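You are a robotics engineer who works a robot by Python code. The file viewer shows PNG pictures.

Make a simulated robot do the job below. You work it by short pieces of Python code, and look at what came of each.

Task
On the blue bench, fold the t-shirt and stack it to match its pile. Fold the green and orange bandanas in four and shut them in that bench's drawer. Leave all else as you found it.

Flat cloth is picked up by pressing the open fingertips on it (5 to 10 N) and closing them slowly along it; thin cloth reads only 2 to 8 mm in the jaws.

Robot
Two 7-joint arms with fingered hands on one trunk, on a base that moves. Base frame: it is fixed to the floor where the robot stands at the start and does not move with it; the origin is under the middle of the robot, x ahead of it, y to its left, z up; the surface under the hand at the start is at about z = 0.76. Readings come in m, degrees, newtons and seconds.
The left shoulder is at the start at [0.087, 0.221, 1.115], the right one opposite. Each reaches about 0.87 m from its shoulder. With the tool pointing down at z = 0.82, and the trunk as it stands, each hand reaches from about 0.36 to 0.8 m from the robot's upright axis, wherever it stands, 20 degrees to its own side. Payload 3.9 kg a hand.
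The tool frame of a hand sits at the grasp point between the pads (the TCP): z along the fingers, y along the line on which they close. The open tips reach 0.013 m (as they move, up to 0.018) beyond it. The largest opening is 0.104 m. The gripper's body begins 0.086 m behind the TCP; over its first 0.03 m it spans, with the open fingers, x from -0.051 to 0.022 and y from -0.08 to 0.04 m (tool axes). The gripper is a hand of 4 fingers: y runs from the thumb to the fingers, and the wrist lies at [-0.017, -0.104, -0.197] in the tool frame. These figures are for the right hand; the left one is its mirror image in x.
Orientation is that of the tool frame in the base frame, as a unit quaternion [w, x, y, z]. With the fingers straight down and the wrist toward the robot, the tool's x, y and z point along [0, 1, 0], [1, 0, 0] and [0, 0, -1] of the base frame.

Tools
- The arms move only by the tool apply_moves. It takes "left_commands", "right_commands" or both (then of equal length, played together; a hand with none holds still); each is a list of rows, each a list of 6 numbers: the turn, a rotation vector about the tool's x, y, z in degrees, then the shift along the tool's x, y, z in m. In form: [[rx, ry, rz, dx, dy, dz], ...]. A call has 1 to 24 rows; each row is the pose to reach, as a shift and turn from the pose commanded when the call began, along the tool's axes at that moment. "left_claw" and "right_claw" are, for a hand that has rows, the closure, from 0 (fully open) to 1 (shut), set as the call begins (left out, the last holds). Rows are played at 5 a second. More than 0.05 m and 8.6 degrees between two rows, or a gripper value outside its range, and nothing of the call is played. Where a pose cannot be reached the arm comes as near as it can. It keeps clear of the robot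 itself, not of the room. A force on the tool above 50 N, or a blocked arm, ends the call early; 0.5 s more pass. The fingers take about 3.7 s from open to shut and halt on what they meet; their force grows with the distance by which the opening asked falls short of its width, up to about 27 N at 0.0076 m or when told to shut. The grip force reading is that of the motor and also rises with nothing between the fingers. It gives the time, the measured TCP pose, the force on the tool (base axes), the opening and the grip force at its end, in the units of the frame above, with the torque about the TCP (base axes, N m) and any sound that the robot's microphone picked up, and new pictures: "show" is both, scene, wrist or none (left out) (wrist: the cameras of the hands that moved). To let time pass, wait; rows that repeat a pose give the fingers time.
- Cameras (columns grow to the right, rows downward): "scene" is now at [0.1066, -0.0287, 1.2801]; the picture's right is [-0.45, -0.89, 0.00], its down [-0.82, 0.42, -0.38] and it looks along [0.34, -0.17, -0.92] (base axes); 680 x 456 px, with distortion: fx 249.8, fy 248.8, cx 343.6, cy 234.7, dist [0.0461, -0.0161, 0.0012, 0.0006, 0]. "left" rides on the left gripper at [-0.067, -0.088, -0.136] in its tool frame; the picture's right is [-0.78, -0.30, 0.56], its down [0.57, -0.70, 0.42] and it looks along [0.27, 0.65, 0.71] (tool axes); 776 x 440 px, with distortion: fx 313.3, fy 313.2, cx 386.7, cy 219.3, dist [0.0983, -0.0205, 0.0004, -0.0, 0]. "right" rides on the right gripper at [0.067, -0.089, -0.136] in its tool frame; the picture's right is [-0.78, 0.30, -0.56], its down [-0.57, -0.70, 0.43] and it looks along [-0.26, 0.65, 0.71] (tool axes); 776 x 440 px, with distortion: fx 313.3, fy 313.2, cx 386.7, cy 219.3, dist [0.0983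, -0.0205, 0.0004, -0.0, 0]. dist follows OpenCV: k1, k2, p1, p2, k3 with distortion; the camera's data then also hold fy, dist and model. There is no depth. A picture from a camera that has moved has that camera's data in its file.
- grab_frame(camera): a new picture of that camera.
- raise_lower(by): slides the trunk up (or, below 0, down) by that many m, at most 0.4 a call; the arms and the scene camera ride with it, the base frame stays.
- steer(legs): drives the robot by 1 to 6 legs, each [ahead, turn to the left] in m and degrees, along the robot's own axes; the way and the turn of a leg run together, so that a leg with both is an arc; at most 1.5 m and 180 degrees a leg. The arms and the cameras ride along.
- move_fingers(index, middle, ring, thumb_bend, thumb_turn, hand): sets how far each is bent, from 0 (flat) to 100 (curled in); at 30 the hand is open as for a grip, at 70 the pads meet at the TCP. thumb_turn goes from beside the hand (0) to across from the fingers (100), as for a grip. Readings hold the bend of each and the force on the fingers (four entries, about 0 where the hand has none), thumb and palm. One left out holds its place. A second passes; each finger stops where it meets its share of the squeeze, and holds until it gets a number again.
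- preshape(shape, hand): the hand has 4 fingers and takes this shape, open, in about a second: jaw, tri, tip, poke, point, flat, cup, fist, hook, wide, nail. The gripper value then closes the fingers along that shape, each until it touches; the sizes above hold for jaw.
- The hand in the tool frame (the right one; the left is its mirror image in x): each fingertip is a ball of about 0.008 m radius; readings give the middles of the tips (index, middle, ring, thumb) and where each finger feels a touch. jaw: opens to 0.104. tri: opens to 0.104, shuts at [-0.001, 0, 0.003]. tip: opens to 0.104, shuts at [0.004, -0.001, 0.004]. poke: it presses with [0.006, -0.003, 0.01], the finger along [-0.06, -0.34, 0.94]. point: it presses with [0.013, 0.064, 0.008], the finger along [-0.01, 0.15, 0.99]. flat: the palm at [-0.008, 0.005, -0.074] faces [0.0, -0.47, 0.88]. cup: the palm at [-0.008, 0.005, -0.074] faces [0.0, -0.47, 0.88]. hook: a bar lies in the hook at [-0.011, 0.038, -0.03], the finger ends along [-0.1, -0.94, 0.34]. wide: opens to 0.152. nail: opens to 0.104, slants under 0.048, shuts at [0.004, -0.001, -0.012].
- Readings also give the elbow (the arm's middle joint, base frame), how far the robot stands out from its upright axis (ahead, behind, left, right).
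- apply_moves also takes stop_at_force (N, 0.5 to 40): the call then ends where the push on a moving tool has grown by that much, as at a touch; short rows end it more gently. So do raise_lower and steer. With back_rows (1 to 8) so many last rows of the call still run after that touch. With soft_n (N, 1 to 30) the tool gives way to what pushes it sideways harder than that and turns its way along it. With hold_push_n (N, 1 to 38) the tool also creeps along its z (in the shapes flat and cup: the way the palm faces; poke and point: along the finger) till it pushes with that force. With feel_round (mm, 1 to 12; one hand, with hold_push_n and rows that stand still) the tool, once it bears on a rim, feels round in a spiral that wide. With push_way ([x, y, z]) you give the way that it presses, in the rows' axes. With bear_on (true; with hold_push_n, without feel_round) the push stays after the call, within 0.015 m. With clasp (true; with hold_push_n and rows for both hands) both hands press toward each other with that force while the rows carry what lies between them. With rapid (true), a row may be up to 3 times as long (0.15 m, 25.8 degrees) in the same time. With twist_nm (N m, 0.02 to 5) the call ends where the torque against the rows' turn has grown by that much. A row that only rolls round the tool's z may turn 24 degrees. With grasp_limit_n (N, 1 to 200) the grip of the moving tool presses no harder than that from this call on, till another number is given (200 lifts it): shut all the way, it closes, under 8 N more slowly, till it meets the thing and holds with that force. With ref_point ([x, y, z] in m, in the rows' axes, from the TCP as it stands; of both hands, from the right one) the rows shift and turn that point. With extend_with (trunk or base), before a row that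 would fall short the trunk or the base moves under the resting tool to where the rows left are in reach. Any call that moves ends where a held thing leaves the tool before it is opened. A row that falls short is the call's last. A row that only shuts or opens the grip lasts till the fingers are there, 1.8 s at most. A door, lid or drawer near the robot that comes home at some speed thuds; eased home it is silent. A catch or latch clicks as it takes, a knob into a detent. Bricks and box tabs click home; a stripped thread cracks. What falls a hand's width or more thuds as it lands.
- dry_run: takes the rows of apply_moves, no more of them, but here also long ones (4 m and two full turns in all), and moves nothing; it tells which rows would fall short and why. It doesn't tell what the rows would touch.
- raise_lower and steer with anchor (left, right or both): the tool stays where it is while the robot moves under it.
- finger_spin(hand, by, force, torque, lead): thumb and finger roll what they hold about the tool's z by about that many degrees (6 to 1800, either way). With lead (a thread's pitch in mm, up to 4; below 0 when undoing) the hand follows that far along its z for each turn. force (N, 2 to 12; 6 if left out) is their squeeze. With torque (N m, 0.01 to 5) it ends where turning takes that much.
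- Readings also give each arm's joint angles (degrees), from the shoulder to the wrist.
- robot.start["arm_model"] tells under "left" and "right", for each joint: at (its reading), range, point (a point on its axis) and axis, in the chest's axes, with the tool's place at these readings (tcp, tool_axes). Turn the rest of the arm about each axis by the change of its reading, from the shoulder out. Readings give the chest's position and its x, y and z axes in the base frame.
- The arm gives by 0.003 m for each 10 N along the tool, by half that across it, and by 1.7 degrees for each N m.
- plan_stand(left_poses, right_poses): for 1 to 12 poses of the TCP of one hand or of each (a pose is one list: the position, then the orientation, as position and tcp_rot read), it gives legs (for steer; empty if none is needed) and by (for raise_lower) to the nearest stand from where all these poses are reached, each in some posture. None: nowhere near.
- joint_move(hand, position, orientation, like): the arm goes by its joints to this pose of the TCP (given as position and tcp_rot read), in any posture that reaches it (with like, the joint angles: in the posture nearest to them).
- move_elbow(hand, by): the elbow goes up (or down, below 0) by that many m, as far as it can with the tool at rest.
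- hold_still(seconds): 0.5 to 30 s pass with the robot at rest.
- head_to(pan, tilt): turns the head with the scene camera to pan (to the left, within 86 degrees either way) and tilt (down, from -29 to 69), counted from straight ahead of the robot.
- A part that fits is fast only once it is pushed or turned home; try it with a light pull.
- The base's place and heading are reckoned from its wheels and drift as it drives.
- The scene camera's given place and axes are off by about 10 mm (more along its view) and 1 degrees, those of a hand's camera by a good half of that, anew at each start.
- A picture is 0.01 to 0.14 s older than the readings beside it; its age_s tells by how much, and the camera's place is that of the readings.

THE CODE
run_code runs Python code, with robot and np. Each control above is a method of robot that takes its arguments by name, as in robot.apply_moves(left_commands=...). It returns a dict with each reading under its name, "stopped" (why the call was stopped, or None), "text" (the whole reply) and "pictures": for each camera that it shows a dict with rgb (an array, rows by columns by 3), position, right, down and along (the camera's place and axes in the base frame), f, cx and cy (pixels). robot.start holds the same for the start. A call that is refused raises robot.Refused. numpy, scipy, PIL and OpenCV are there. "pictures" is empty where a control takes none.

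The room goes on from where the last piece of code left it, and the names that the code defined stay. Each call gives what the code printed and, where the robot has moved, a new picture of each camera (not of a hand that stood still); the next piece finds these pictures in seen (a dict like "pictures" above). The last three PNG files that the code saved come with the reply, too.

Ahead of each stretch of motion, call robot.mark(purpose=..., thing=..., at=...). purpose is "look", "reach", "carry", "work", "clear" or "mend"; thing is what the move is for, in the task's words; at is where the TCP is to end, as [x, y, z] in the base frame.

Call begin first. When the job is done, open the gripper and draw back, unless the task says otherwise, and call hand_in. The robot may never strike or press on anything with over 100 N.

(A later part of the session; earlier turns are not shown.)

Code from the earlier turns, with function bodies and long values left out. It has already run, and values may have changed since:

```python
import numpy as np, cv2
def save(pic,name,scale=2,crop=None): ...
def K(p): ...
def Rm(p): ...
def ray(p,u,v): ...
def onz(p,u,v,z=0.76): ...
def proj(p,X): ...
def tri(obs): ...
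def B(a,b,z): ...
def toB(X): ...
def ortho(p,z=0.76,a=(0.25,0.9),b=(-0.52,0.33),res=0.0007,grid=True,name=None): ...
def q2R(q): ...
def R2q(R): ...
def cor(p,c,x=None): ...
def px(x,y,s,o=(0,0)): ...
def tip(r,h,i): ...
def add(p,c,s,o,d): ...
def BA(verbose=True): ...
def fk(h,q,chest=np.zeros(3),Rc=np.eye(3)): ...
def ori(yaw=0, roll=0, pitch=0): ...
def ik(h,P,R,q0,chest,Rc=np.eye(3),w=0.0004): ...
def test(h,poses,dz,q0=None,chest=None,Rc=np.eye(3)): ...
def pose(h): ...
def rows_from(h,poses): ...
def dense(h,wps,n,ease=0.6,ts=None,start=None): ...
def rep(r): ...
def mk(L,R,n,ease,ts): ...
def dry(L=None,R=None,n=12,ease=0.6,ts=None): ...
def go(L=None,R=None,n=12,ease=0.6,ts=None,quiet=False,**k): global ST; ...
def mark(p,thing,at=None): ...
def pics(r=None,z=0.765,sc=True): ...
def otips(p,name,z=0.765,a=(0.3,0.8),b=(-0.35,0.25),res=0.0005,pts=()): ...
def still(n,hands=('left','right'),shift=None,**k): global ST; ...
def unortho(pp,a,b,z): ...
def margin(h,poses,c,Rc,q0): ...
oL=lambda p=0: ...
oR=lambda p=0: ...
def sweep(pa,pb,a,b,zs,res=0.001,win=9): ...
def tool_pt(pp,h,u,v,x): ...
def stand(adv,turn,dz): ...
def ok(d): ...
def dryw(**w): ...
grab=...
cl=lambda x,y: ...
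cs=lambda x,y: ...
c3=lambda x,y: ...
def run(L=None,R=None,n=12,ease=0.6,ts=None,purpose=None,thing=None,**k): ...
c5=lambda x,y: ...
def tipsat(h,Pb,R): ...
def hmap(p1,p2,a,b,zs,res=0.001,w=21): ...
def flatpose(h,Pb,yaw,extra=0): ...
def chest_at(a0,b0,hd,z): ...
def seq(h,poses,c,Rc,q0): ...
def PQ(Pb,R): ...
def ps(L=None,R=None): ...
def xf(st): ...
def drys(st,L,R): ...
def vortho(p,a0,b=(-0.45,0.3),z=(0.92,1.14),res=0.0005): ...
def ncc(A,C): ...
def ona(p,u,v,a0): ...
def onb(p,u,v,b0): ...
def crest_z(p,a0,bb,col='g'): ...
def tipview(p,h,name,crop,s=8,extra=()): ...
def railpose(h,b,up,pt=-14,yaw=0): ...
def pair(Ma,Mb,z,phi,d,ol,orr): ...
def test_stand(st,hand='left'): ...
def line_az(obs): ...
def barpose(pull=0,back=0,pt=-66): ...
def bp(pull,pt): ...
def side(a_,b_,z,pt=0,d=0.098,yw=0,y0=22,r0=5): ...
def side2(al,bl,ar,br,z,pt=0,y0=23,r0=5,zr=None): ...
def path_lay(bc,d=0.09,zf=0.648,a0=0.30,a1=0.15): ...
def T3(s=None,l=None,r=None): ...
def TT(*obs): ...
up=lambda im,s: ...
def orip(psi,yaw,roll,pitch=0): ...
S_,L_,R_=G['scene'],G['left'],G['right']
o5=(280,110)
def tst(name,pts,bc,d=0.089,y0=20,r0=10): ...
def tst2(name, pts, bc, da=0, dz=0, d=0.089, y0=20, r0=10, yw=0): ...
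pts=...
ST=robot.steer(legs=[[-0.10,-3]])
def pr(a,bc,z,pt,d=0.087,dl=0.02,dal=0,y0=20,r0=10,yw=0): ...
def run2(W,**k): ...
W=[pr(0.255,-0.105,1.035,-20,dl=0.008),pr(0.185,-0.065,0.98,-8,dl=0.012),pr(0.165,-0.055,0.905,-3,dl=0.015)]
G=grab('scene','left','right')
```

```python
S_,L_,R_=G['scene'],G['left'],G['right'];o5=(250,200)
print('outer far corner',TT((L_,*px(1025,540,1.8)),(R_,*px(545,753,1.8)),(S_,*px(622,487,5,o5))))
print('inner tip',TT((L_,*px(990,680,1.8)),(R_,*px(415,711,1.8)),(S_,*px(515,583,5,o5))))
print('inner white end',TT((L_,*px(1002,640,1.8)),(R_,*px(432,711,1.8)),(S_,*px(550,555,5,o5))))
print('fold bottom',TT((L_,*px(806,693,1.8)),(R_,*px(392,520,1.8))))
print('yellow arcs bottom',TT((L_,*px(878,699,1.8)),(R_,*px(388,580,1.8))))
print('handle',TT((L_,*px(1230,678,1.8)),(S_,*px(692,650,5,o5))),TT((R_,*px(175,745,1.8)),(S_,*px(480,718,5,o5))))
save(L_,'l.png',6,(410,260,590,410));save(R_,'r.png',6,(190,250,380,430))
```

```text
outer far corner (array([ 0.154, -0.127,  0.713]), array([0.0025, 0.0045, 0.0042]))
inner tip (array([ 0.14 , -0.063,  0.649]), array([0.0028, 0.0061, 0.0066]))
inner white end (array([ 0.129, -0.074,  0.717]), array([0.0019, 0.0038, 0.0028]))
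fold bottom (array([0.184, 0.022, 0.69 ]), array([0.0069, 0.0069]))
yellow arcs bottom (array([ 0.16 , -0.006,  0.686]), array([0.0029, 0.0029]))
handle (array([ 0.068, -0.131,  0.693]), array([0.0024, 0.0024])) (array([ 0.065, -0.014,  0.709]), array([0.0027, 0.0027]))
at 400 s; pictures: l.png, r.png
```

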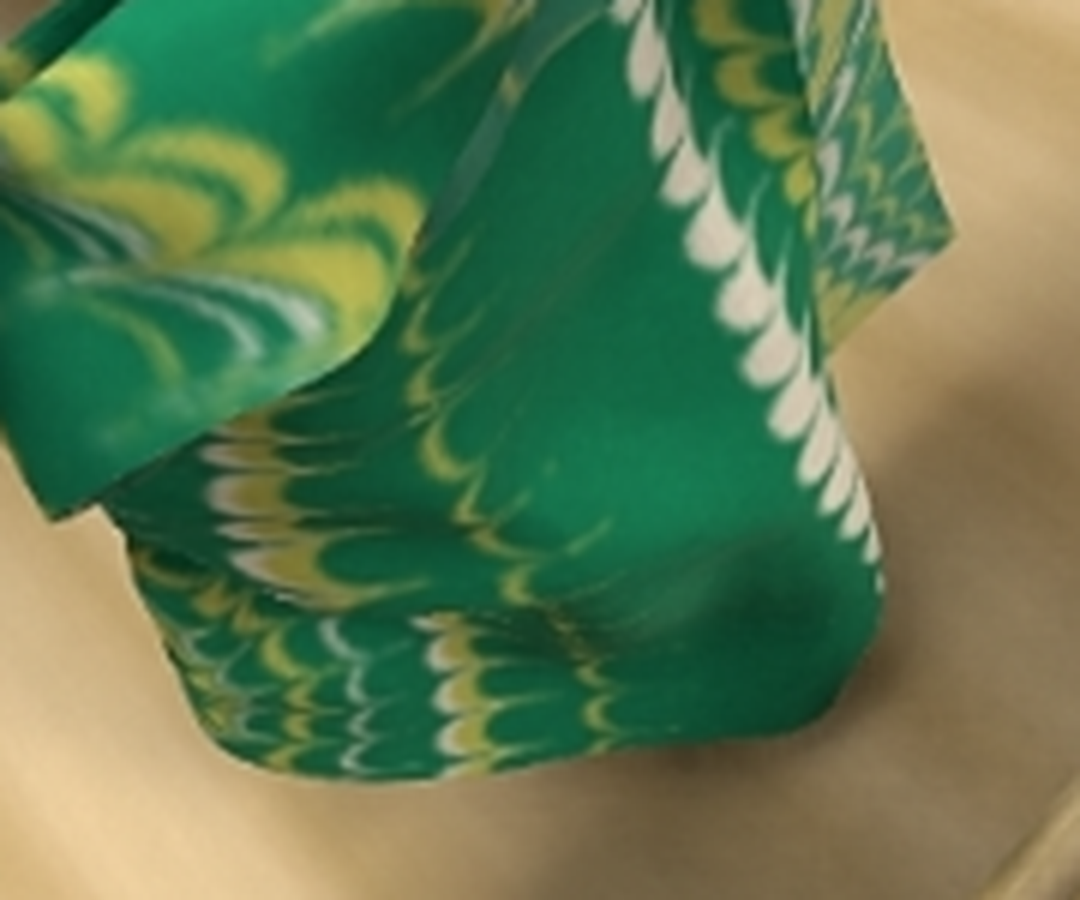

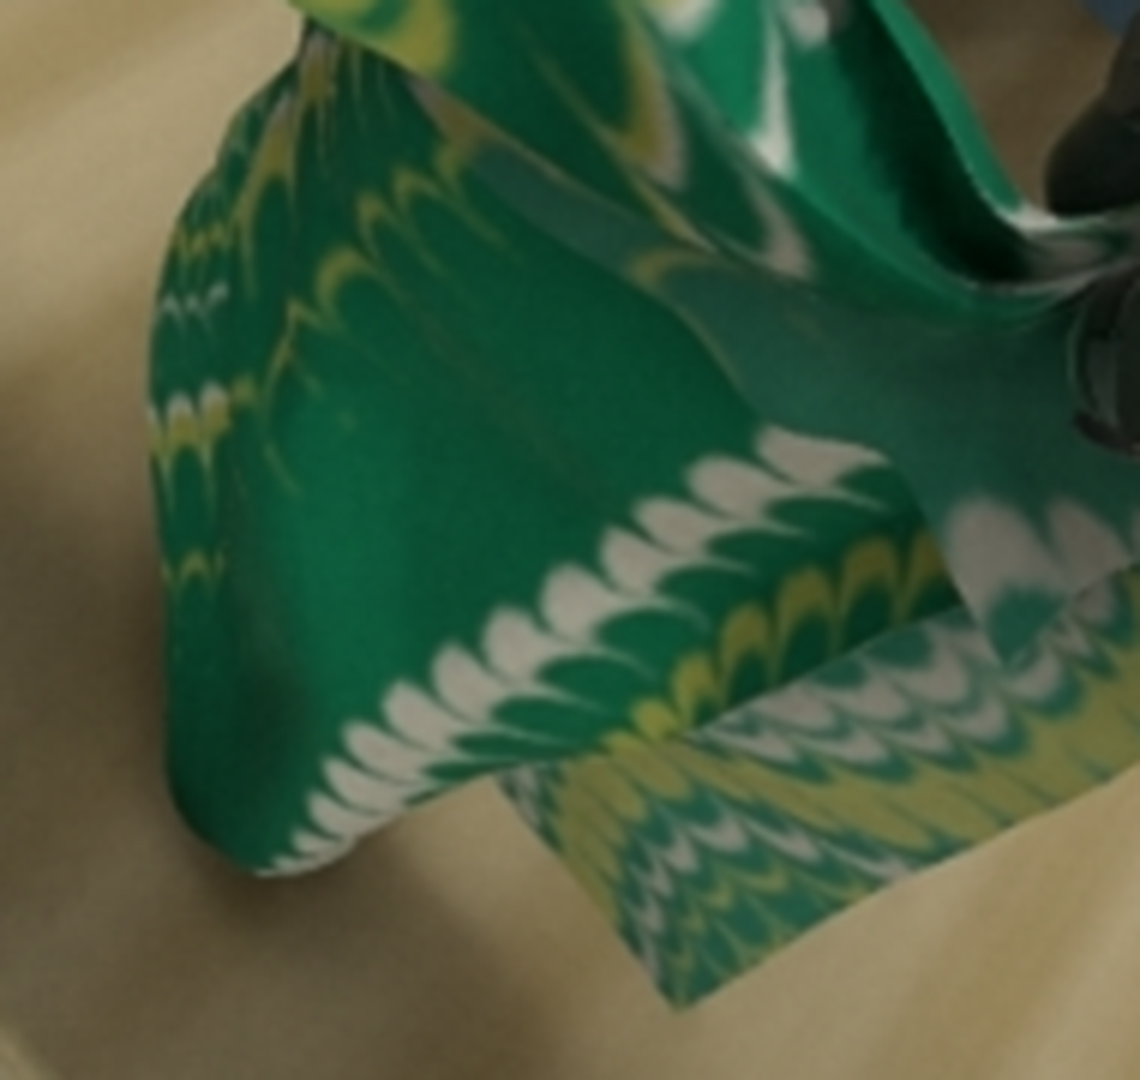

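```python
W=[pr(0.19,-0.07,0.99,-10,dl=0.02),pr(0.27,-0.115,1.045,-22,dl=0.025),pr(0.40,-0.115,1.045,-33,dl=0.025),pr(0.545,-0.115,1.04,-38,dl=0.025)]
if run2(W,n=17,purpose='mend',thing='green bandana'):
    ST=robot.steer(legs=[[0.105,3.3]]);rep(ST)
G=grab('scene','left','right')
save(G['scene'],'s.png',5,(260,100,460,290));save(G['left'],'l.png',1.5)
print(toB(list(ST['robot x, y, heading'][:2])+[0]))
```

```text
stopped: None t 403.6
  left P [ 0.5464 -0.071   1.0648] z [ 0.61 -0.18 -0.78] y [ 0.7  -0.34  0.63] F [0.3 0.9 0.5] gap 0.0 grip 26.4 ff [0.1, 0.1, 0.1, 0.1, 0.1, 0.0] 
      q [42.9, 21.7, -29.7, 86.4, -9.3, -51.5, 44.2] elb [0.15 0.25 1.01]
  right P [ 0.5458 -0.1571  1.0395] z [ 0.6   0.18 -0.78] y [0.71 0.34 0.62] F [0.4 0.5 0.3] gap 0.0 grip 26.9 ff [0.0, 0.0, 0.0, 0.1, 0.1, 0.0] 
      q [74.1, 37.1, -80.1, 60.8, -1.9, 1.2, 85.1] elb [ 0.02 -0.33  1.16]
  extra {"left joints allow a turn about the tool's z of": [140.0, -50.0], "right joints allow a turn about the tool's z of": [60.0, -40.0]}
  base [-0.2042, 0.1201, -30.2] chest [-0.2025, 0.1185, 1.1889]
stopped: None t 405.4
  left P [ 0.6531 -0.0594  1.0641] z [ 0.61 -0.14 -0.78] y [ 0.72 -0.3   0.62] F [0.7 1.  0.8] gap 0.0 grip 26.8 ff [0.0, 0.0, 0.0, 0.0, 0.1, 0.1] 
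      q [42.9, 21.7, -29.8, 86.4, -9.4, -51.5, 44.2] elb [0.24 0.24 1.01]
  right P [ 0.6578 -0.1458  1.0384] z [ 0.59  0.21 -0.78] y [0.68 0.38 0.62] F [0.6 0.7 0.5] gap 0.0 grip 27.4 ff [0.1, 0.1, 0.1, 0.0, 0.1, 0.0] 
      q [74.0, 37.0, -80.0, 60.6, -2.0, 1.2, 85.0] elb [ 0.15 -0.35  1.16]
  base [-0.1135, 0.0661, -27.0] chest [-0.1109, 0.0673, 1.189]
[-0.1246  0.0415  0.    ]
at 406 s; pictures: scene, right, left, s.png, l.png
```

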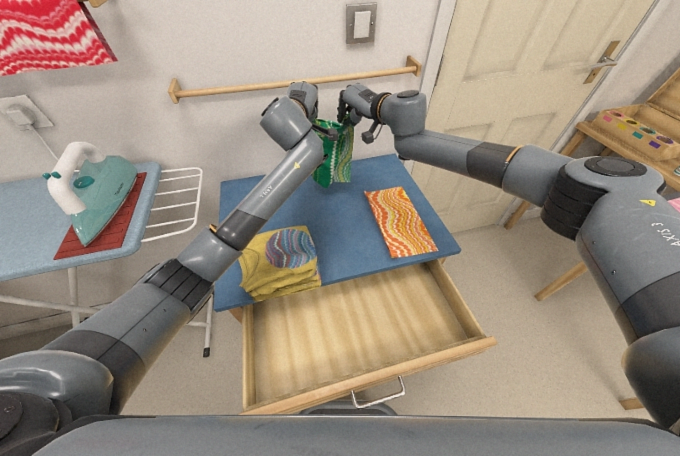

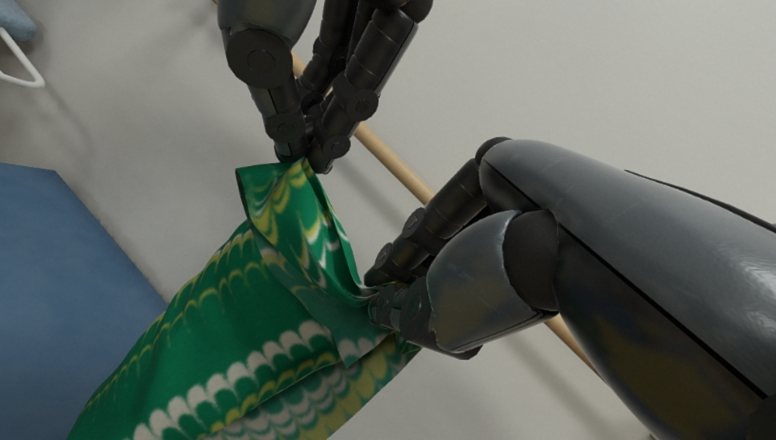

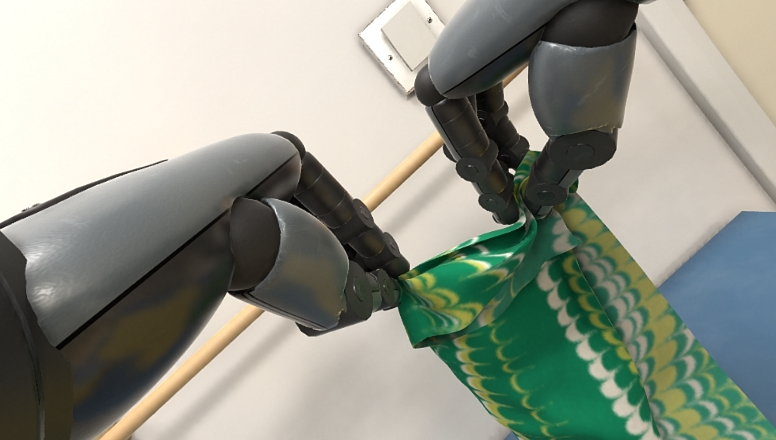

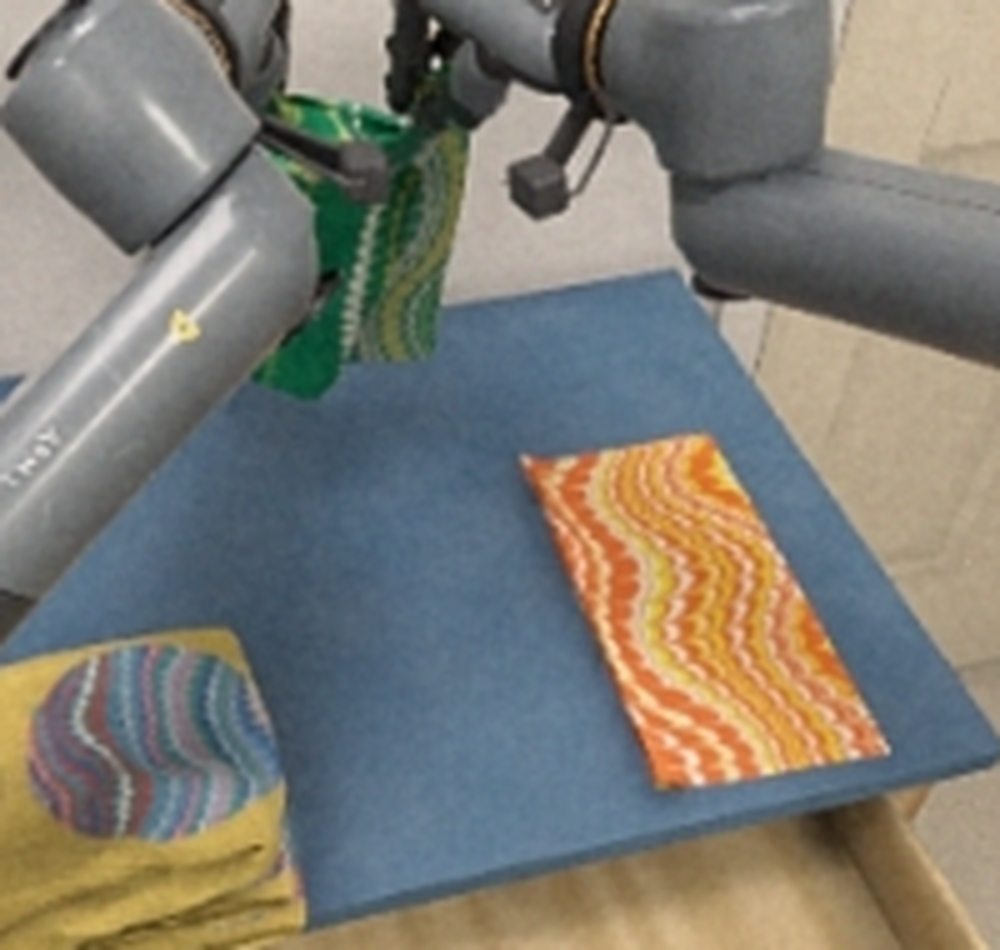

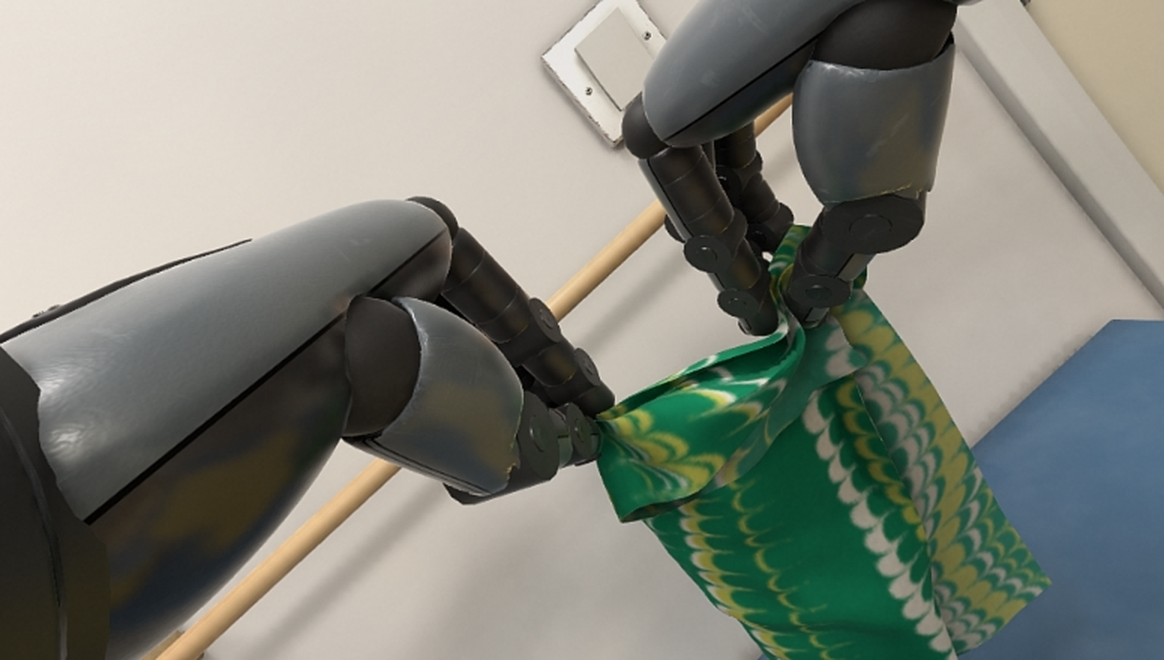

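```python
W=[pr(0.675,-0.13,1.012,-38,dl=0.028),pr(0.635,-0.125,0.985,-36,dl=0.028),pr(0.55,-0.12,0.925,-28,dl=0.022,dal=-0.006),pr(0.465,-0.118,0.85,-18,dl=0.012,dal=-0.016,d=0.085),pr(0.405,-0.118,0.787,-5,dl=0.0,dal=-0.026,d=0.084)]
run2(W,n=22,purpose='mend',thing='green bandana',show='both')
G=grab('scene','left','right')
save(G['scene'],'s.png',6,(280,150,450,300));save(G['left'],'l.png',1.8);save(G['right'],'r.png',1.8)
```

```text
stopped: None t 412.8
  left P [ 0.3781 -0.077   0.7873] z [ 0.09 -0.18 -0.98] y [ 0.93 -0.34  0.14] F [ 1.2 -0.4  0.1] gap 0.0 grip 26.9 ff [0.0, 0.0, 0.0, 0.0, 0.1, 0.0] 
      q [5.8, 16.3, -44.8, 107.1, -12.5, -62.3, 51.6] elb [0.07 0.28 0.91]
  right P [ 0.4041 -0.1591  0.788 ] z [ 0.09  0.17 -0.98] y [0.93 0.33 0.14] F [-0.1  1.   0.5] gap 0.0 grip 27.2 ff [0.0, 0.0, 0.0, 0.0, 0.1, 0.0] 
      q [63.1, 57.3, -100.9, 100.9, 8.7, -16.9, 86.4] elb [ 0.06 -0.43  1.14]
  extra {"left joints allow a turn about the tool's z of": [250.0, -40.0], "right joints allow a turn about the tool's z of": [60.0, -330.0]}
  base [-0.1136, 0.0662, -27.0] chest [-0.1119, 0.068, 1.1889]
at 413 s; pictures: scene, right, left, s.png, l.png, r.png
```

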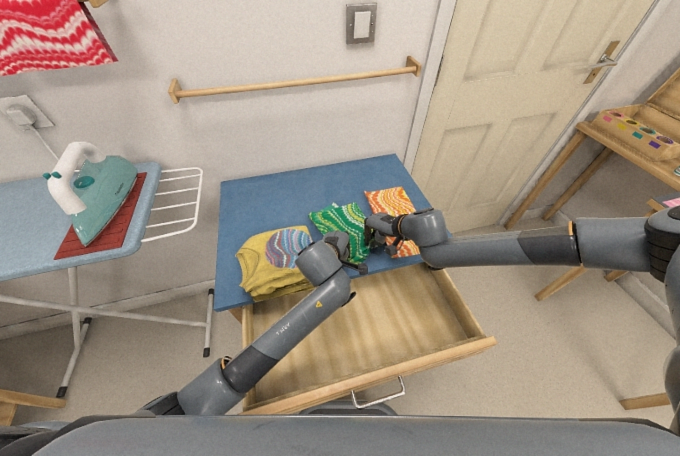

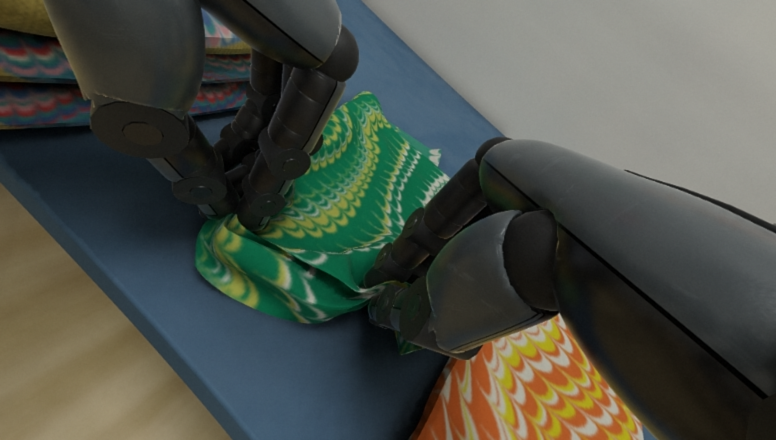

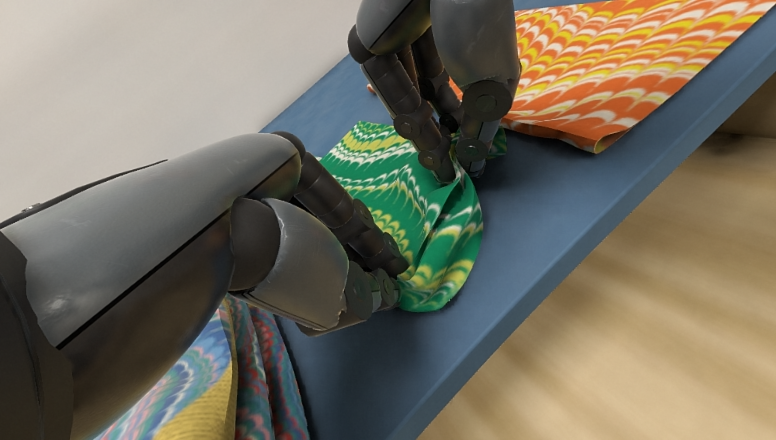

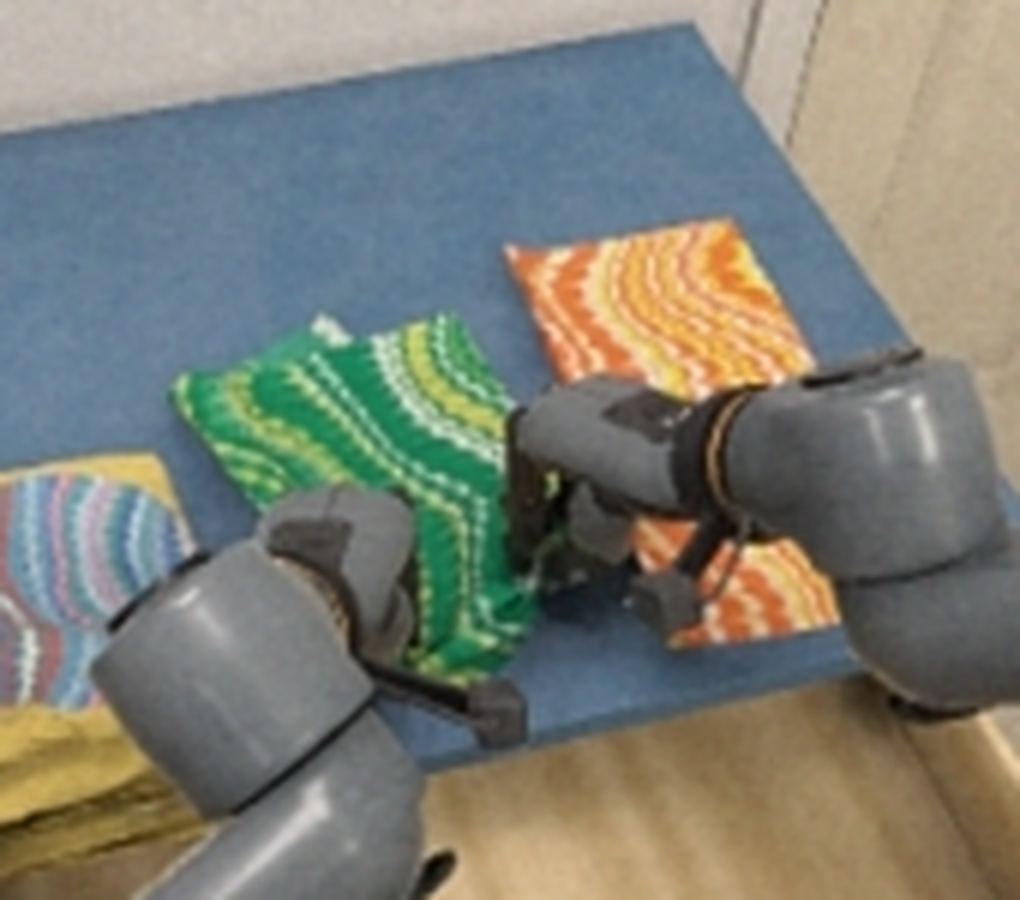

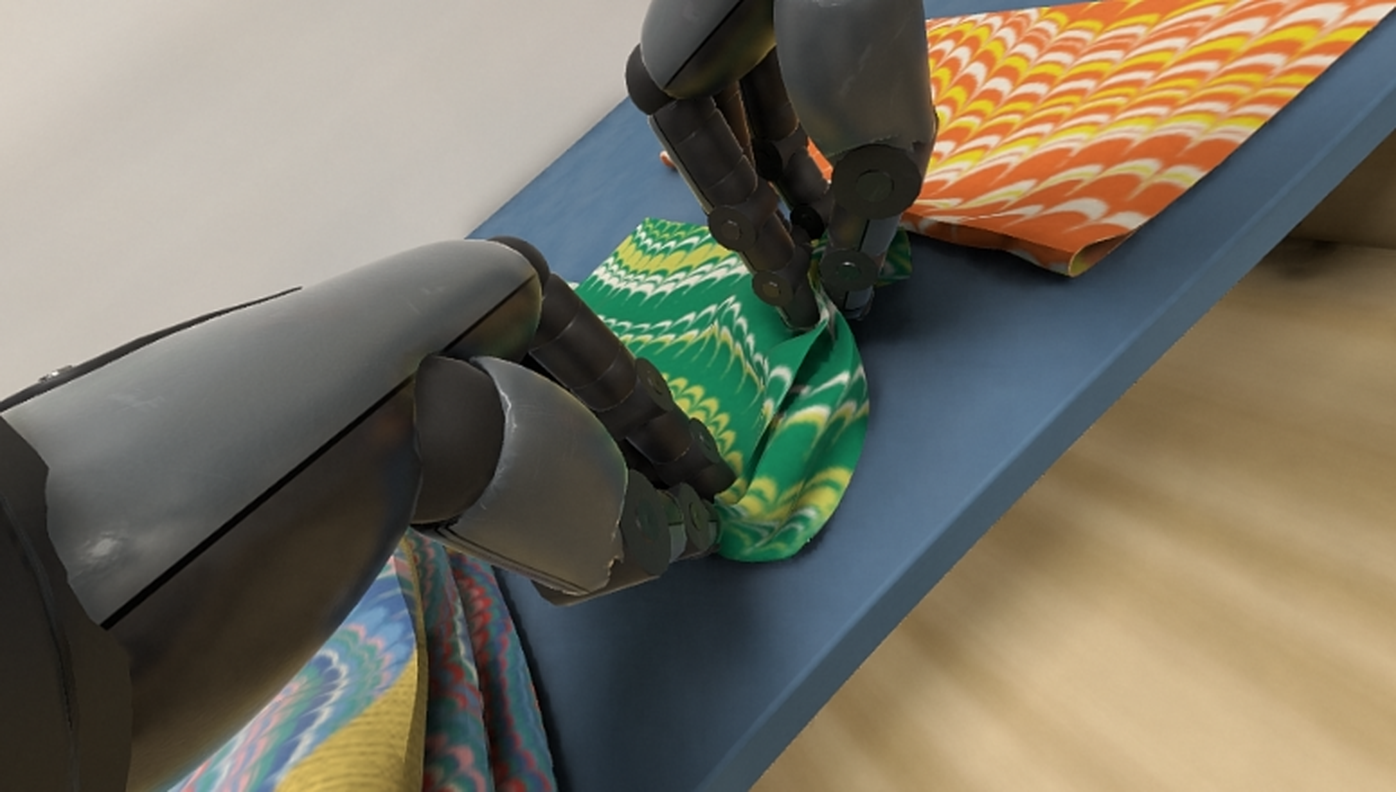

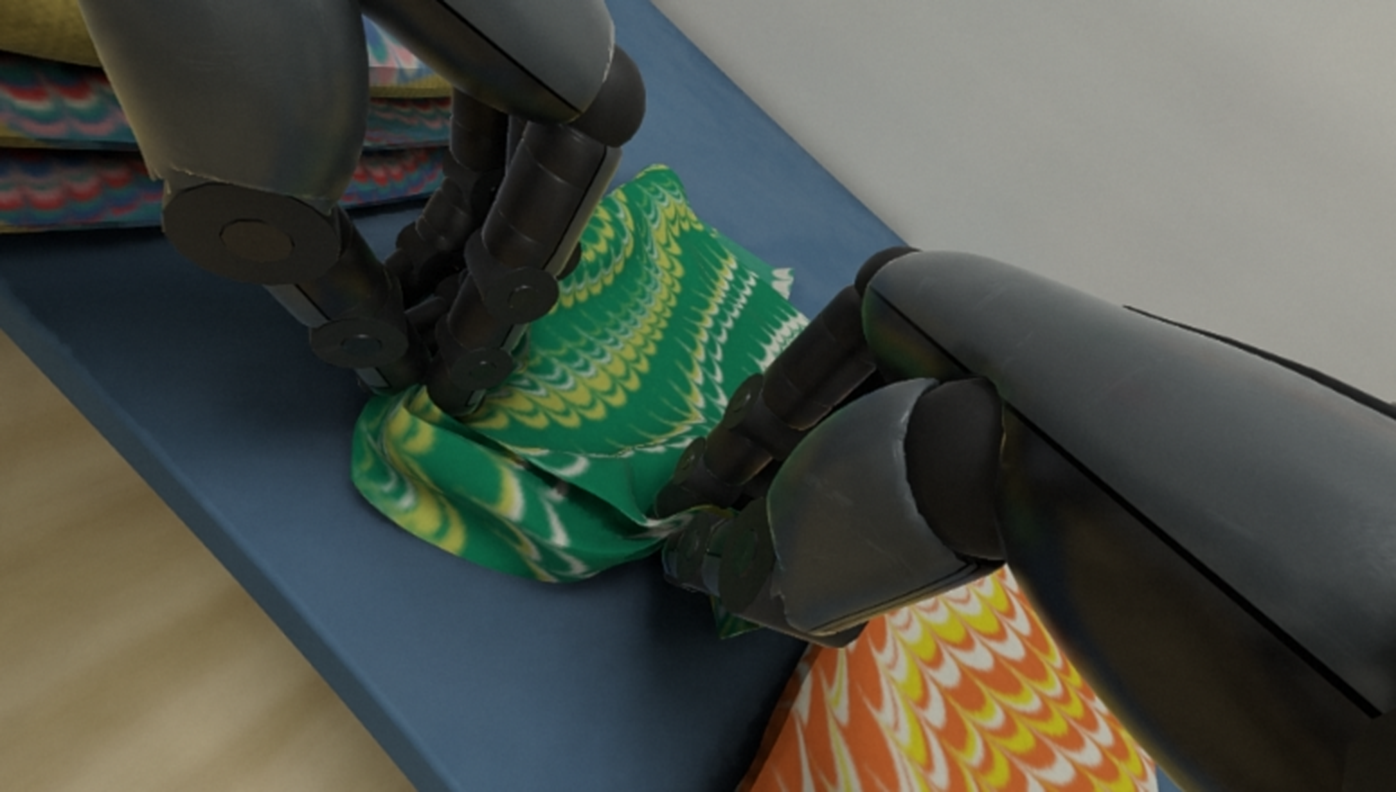

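```python
W=[pr(0.392,-0.118,0.818,16,dl=0.0,dal=-0.02,d=0.085),pr(0.392,-0.118,0.806,28,dl=0.0,dal=-0.018,d=0.085),pr(0.410,-0.118,0.788,24,dl=0.0,dal=-0.018,d=0.085)]
run2(W,n=11,purpose='mend',thing='green bandana',show='both')
G=grab('scene','left','right')
save(G['scene'],'s.png',6,(280,150,450,300));save(G['left'],'l.png',1.5);save(G['right'],'r.png',1.5)
```

```text
stopped: None t 415.6
  left P [ 0.3922 -0.075   0.7882] z [-0.4  -0.17 -0.9 ] y [ 0.88 -0.34 -0.33] F [ 0.4 -1.9 -1. ] gap 0.0 grip 27.2 ff [0.1, 0.0, 0.0, 0.0, 0.1, 0.1] 
      q [20.0, 14.2, -33.7, 98.3, 23.9, -81.7, 45.0] elb [0.14 0.25 0.93]
  right P [ 0.4101 -0.1603  0.7878] z [-0.4   0.17 -0.9 ] y [ 0.88  0.34 -0.33] F [-0.1  1.3 -0.4] gap 0.0 grip 26.8 ff [0.1, 0.0, 0.1, 0.0, 0.0, 0.1] 
      q [96.5, 33.8, -142.4, 75.1, 3.3, 24.0, 139.1] elb [ 0.16 -0.32  1.24]
  extra {"left joints allow a turn about the tool's z of": [120.0, -50.0], "right joints allow a turn about the tool's z of": [10.0, -50.0]}
  base [-0.1136, 0.0662, -27.0] chest [-0.112, 0.0681, 1.1897]
at 416 s; pictures: scene, right, left, s.png, l.png, r.png
```

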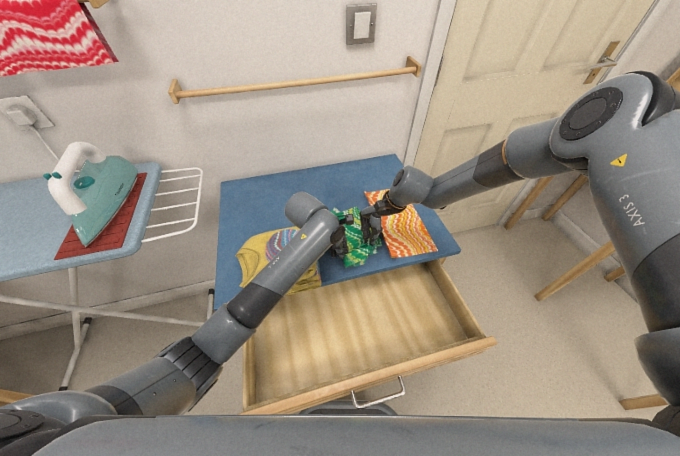

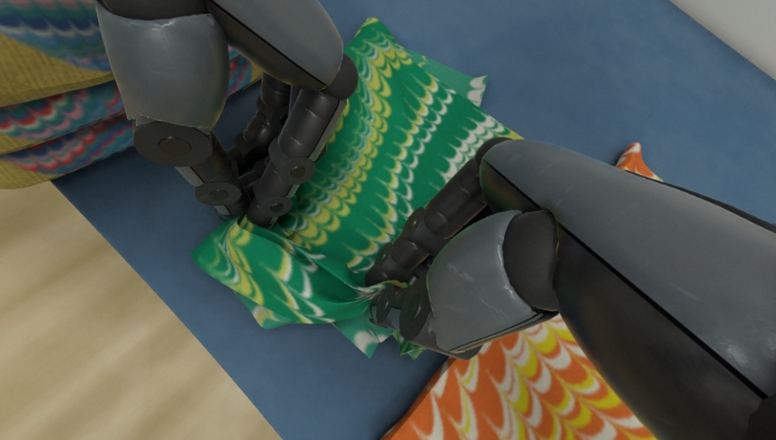

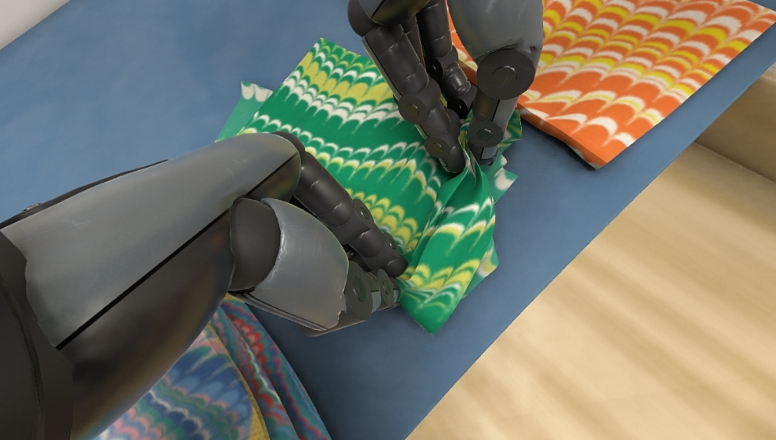

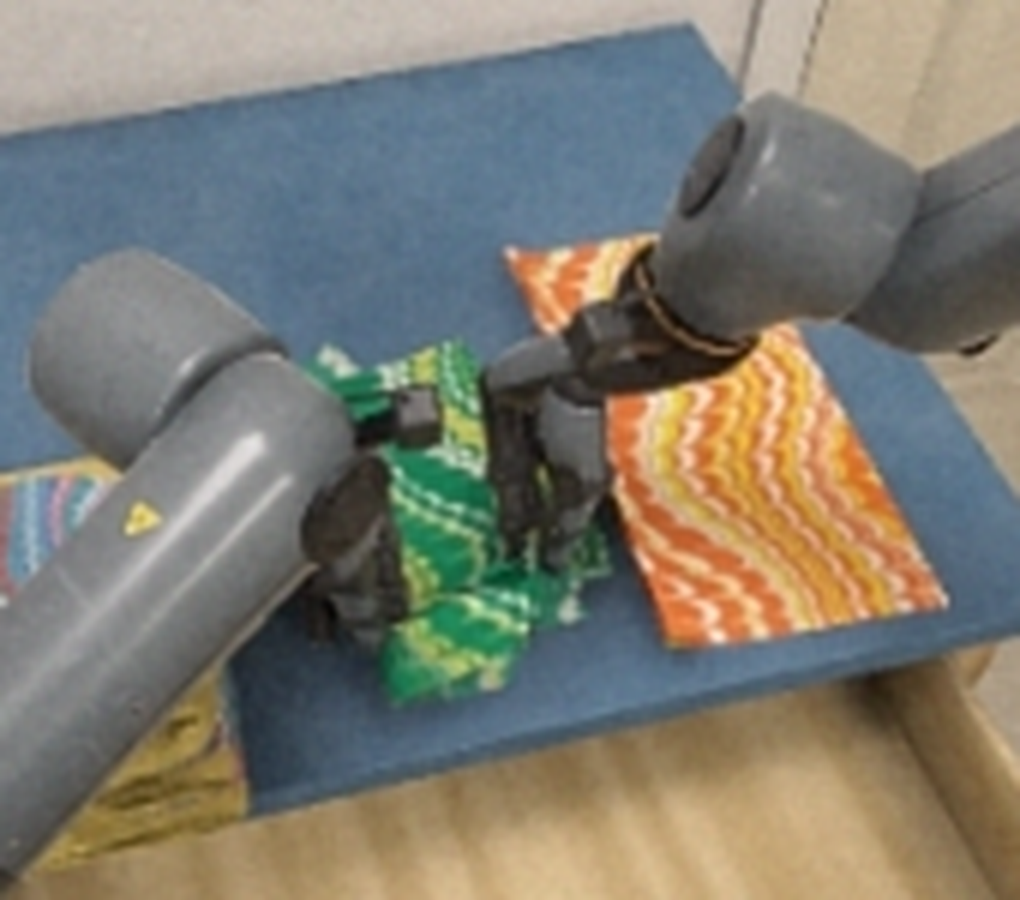

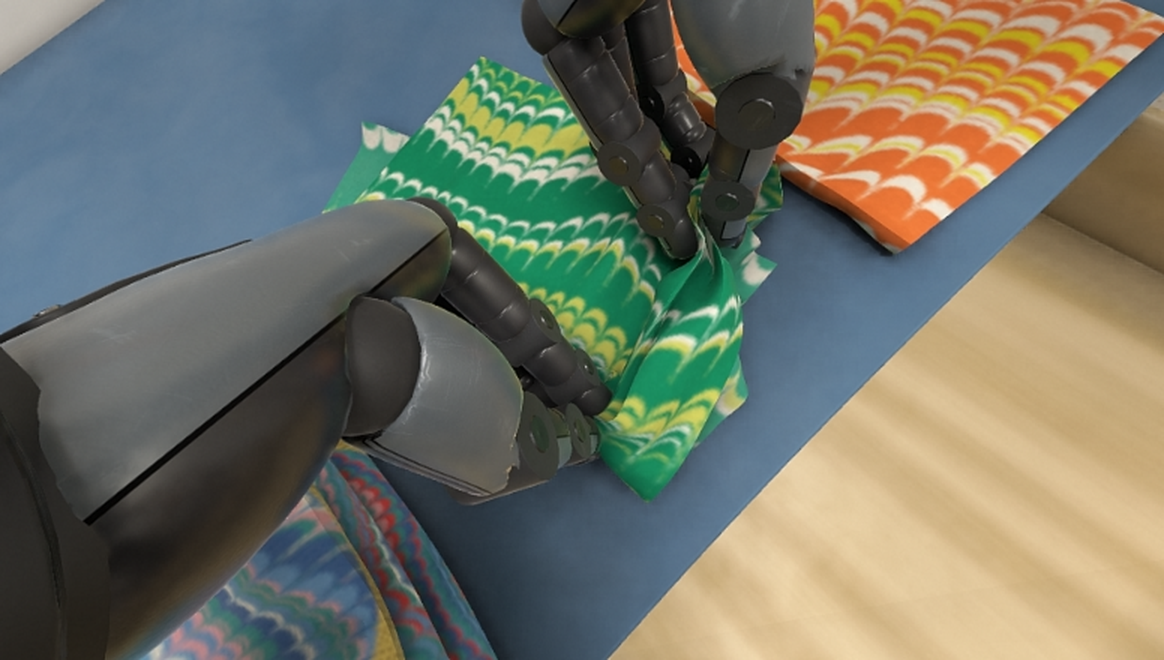

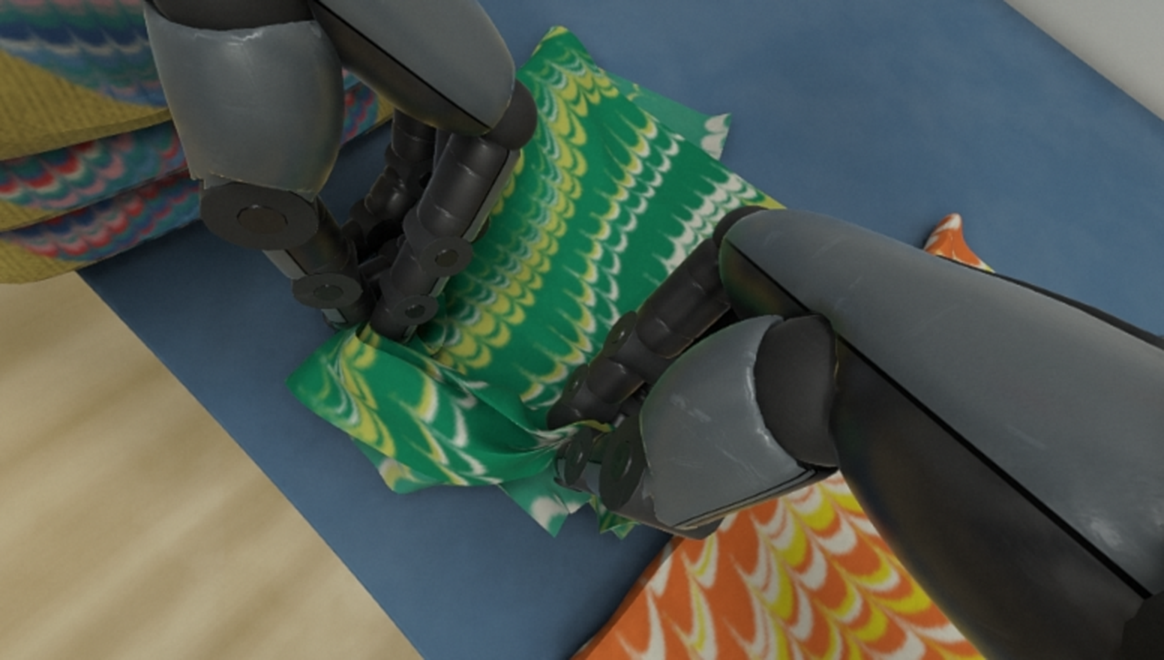

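```python
PL,RL=pose('left');PR,RR=pose('right')
Lw=[(PL,RL)]*3+dense('left',[(B(0.398,-0.073,0.83),ori(-20,-9,16)),(B(0.44,-0.085,0.91),ori(-22,-6,0))],11)
Rw=[(PR,RR)]*3+dense('right',[(B(0.418,-0.168,0.83),ori(19,9,15)),(B(0.47,-0.29,0.875),ori(8,5,0))],11)
if dryw(left=Lw,right=Rw):
    mark('clear','green bandana',Rw[-1][0])
    ST=robot.apply_moves(left_commands=rows_from('left',Lw),right_commands=rows_from('right',Rw),left_claw=0.45,right_claw=0.27,show='both');rep(ST)
    G=grab('scene','left','right');save(G['scene'],'s.png',6,(280,150,470,300));save(G['left'],'l.png',1.5)
    otips(G['right'],'o1.png',z=0.766,a=(0.31,0.68),b=(-0.42,0.03),res=0.00045)
```

```text
every row is in reach
stopped: None t 419.9
  left P [ 0.4401 -0.0848  0.9099] z [-0.   -0.1  -0.99] y [ 0.93 -0.37  0.03] F [ 0.4  0.3 -0.5] gap 0.0596 grip 0.1 ff [0.0, 0.0, 0.1, 0.0, 0.0, 0.0] 
      q [27.4, 17.4, -37.1, 108.7, 9.5, -84.2, 44.8] elb [0.18 0.25 0.95]
  right P [ 0.4699 -0.2904  0.8745] z [-0.01  0.09 -1.  ] y [0.99 0.14 0.01] F [0.3 0.2 0.4] gap 0.0773 grip 0.1 ff [0.1, 0.1, 0.0, 0.1, 0.1, 0.0] 
      q [100.9, 54.7, -138.8, 85.2, -2.2, 5.1, 132.1] elb [ 0.1  -0.39  1.28]
  extra {"left joints allow a turn about the tool's z of": [220.0, -60.0], "right joints allow a turn about the tool's z of": [10.0, -80.0]}
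  base [-0.1136, 0.0662, -27.0] chest [-0.112, 0.0681, 1.1897]
at 420 s; pictures: scene, right, left, s.png, l.png, o1.png
```

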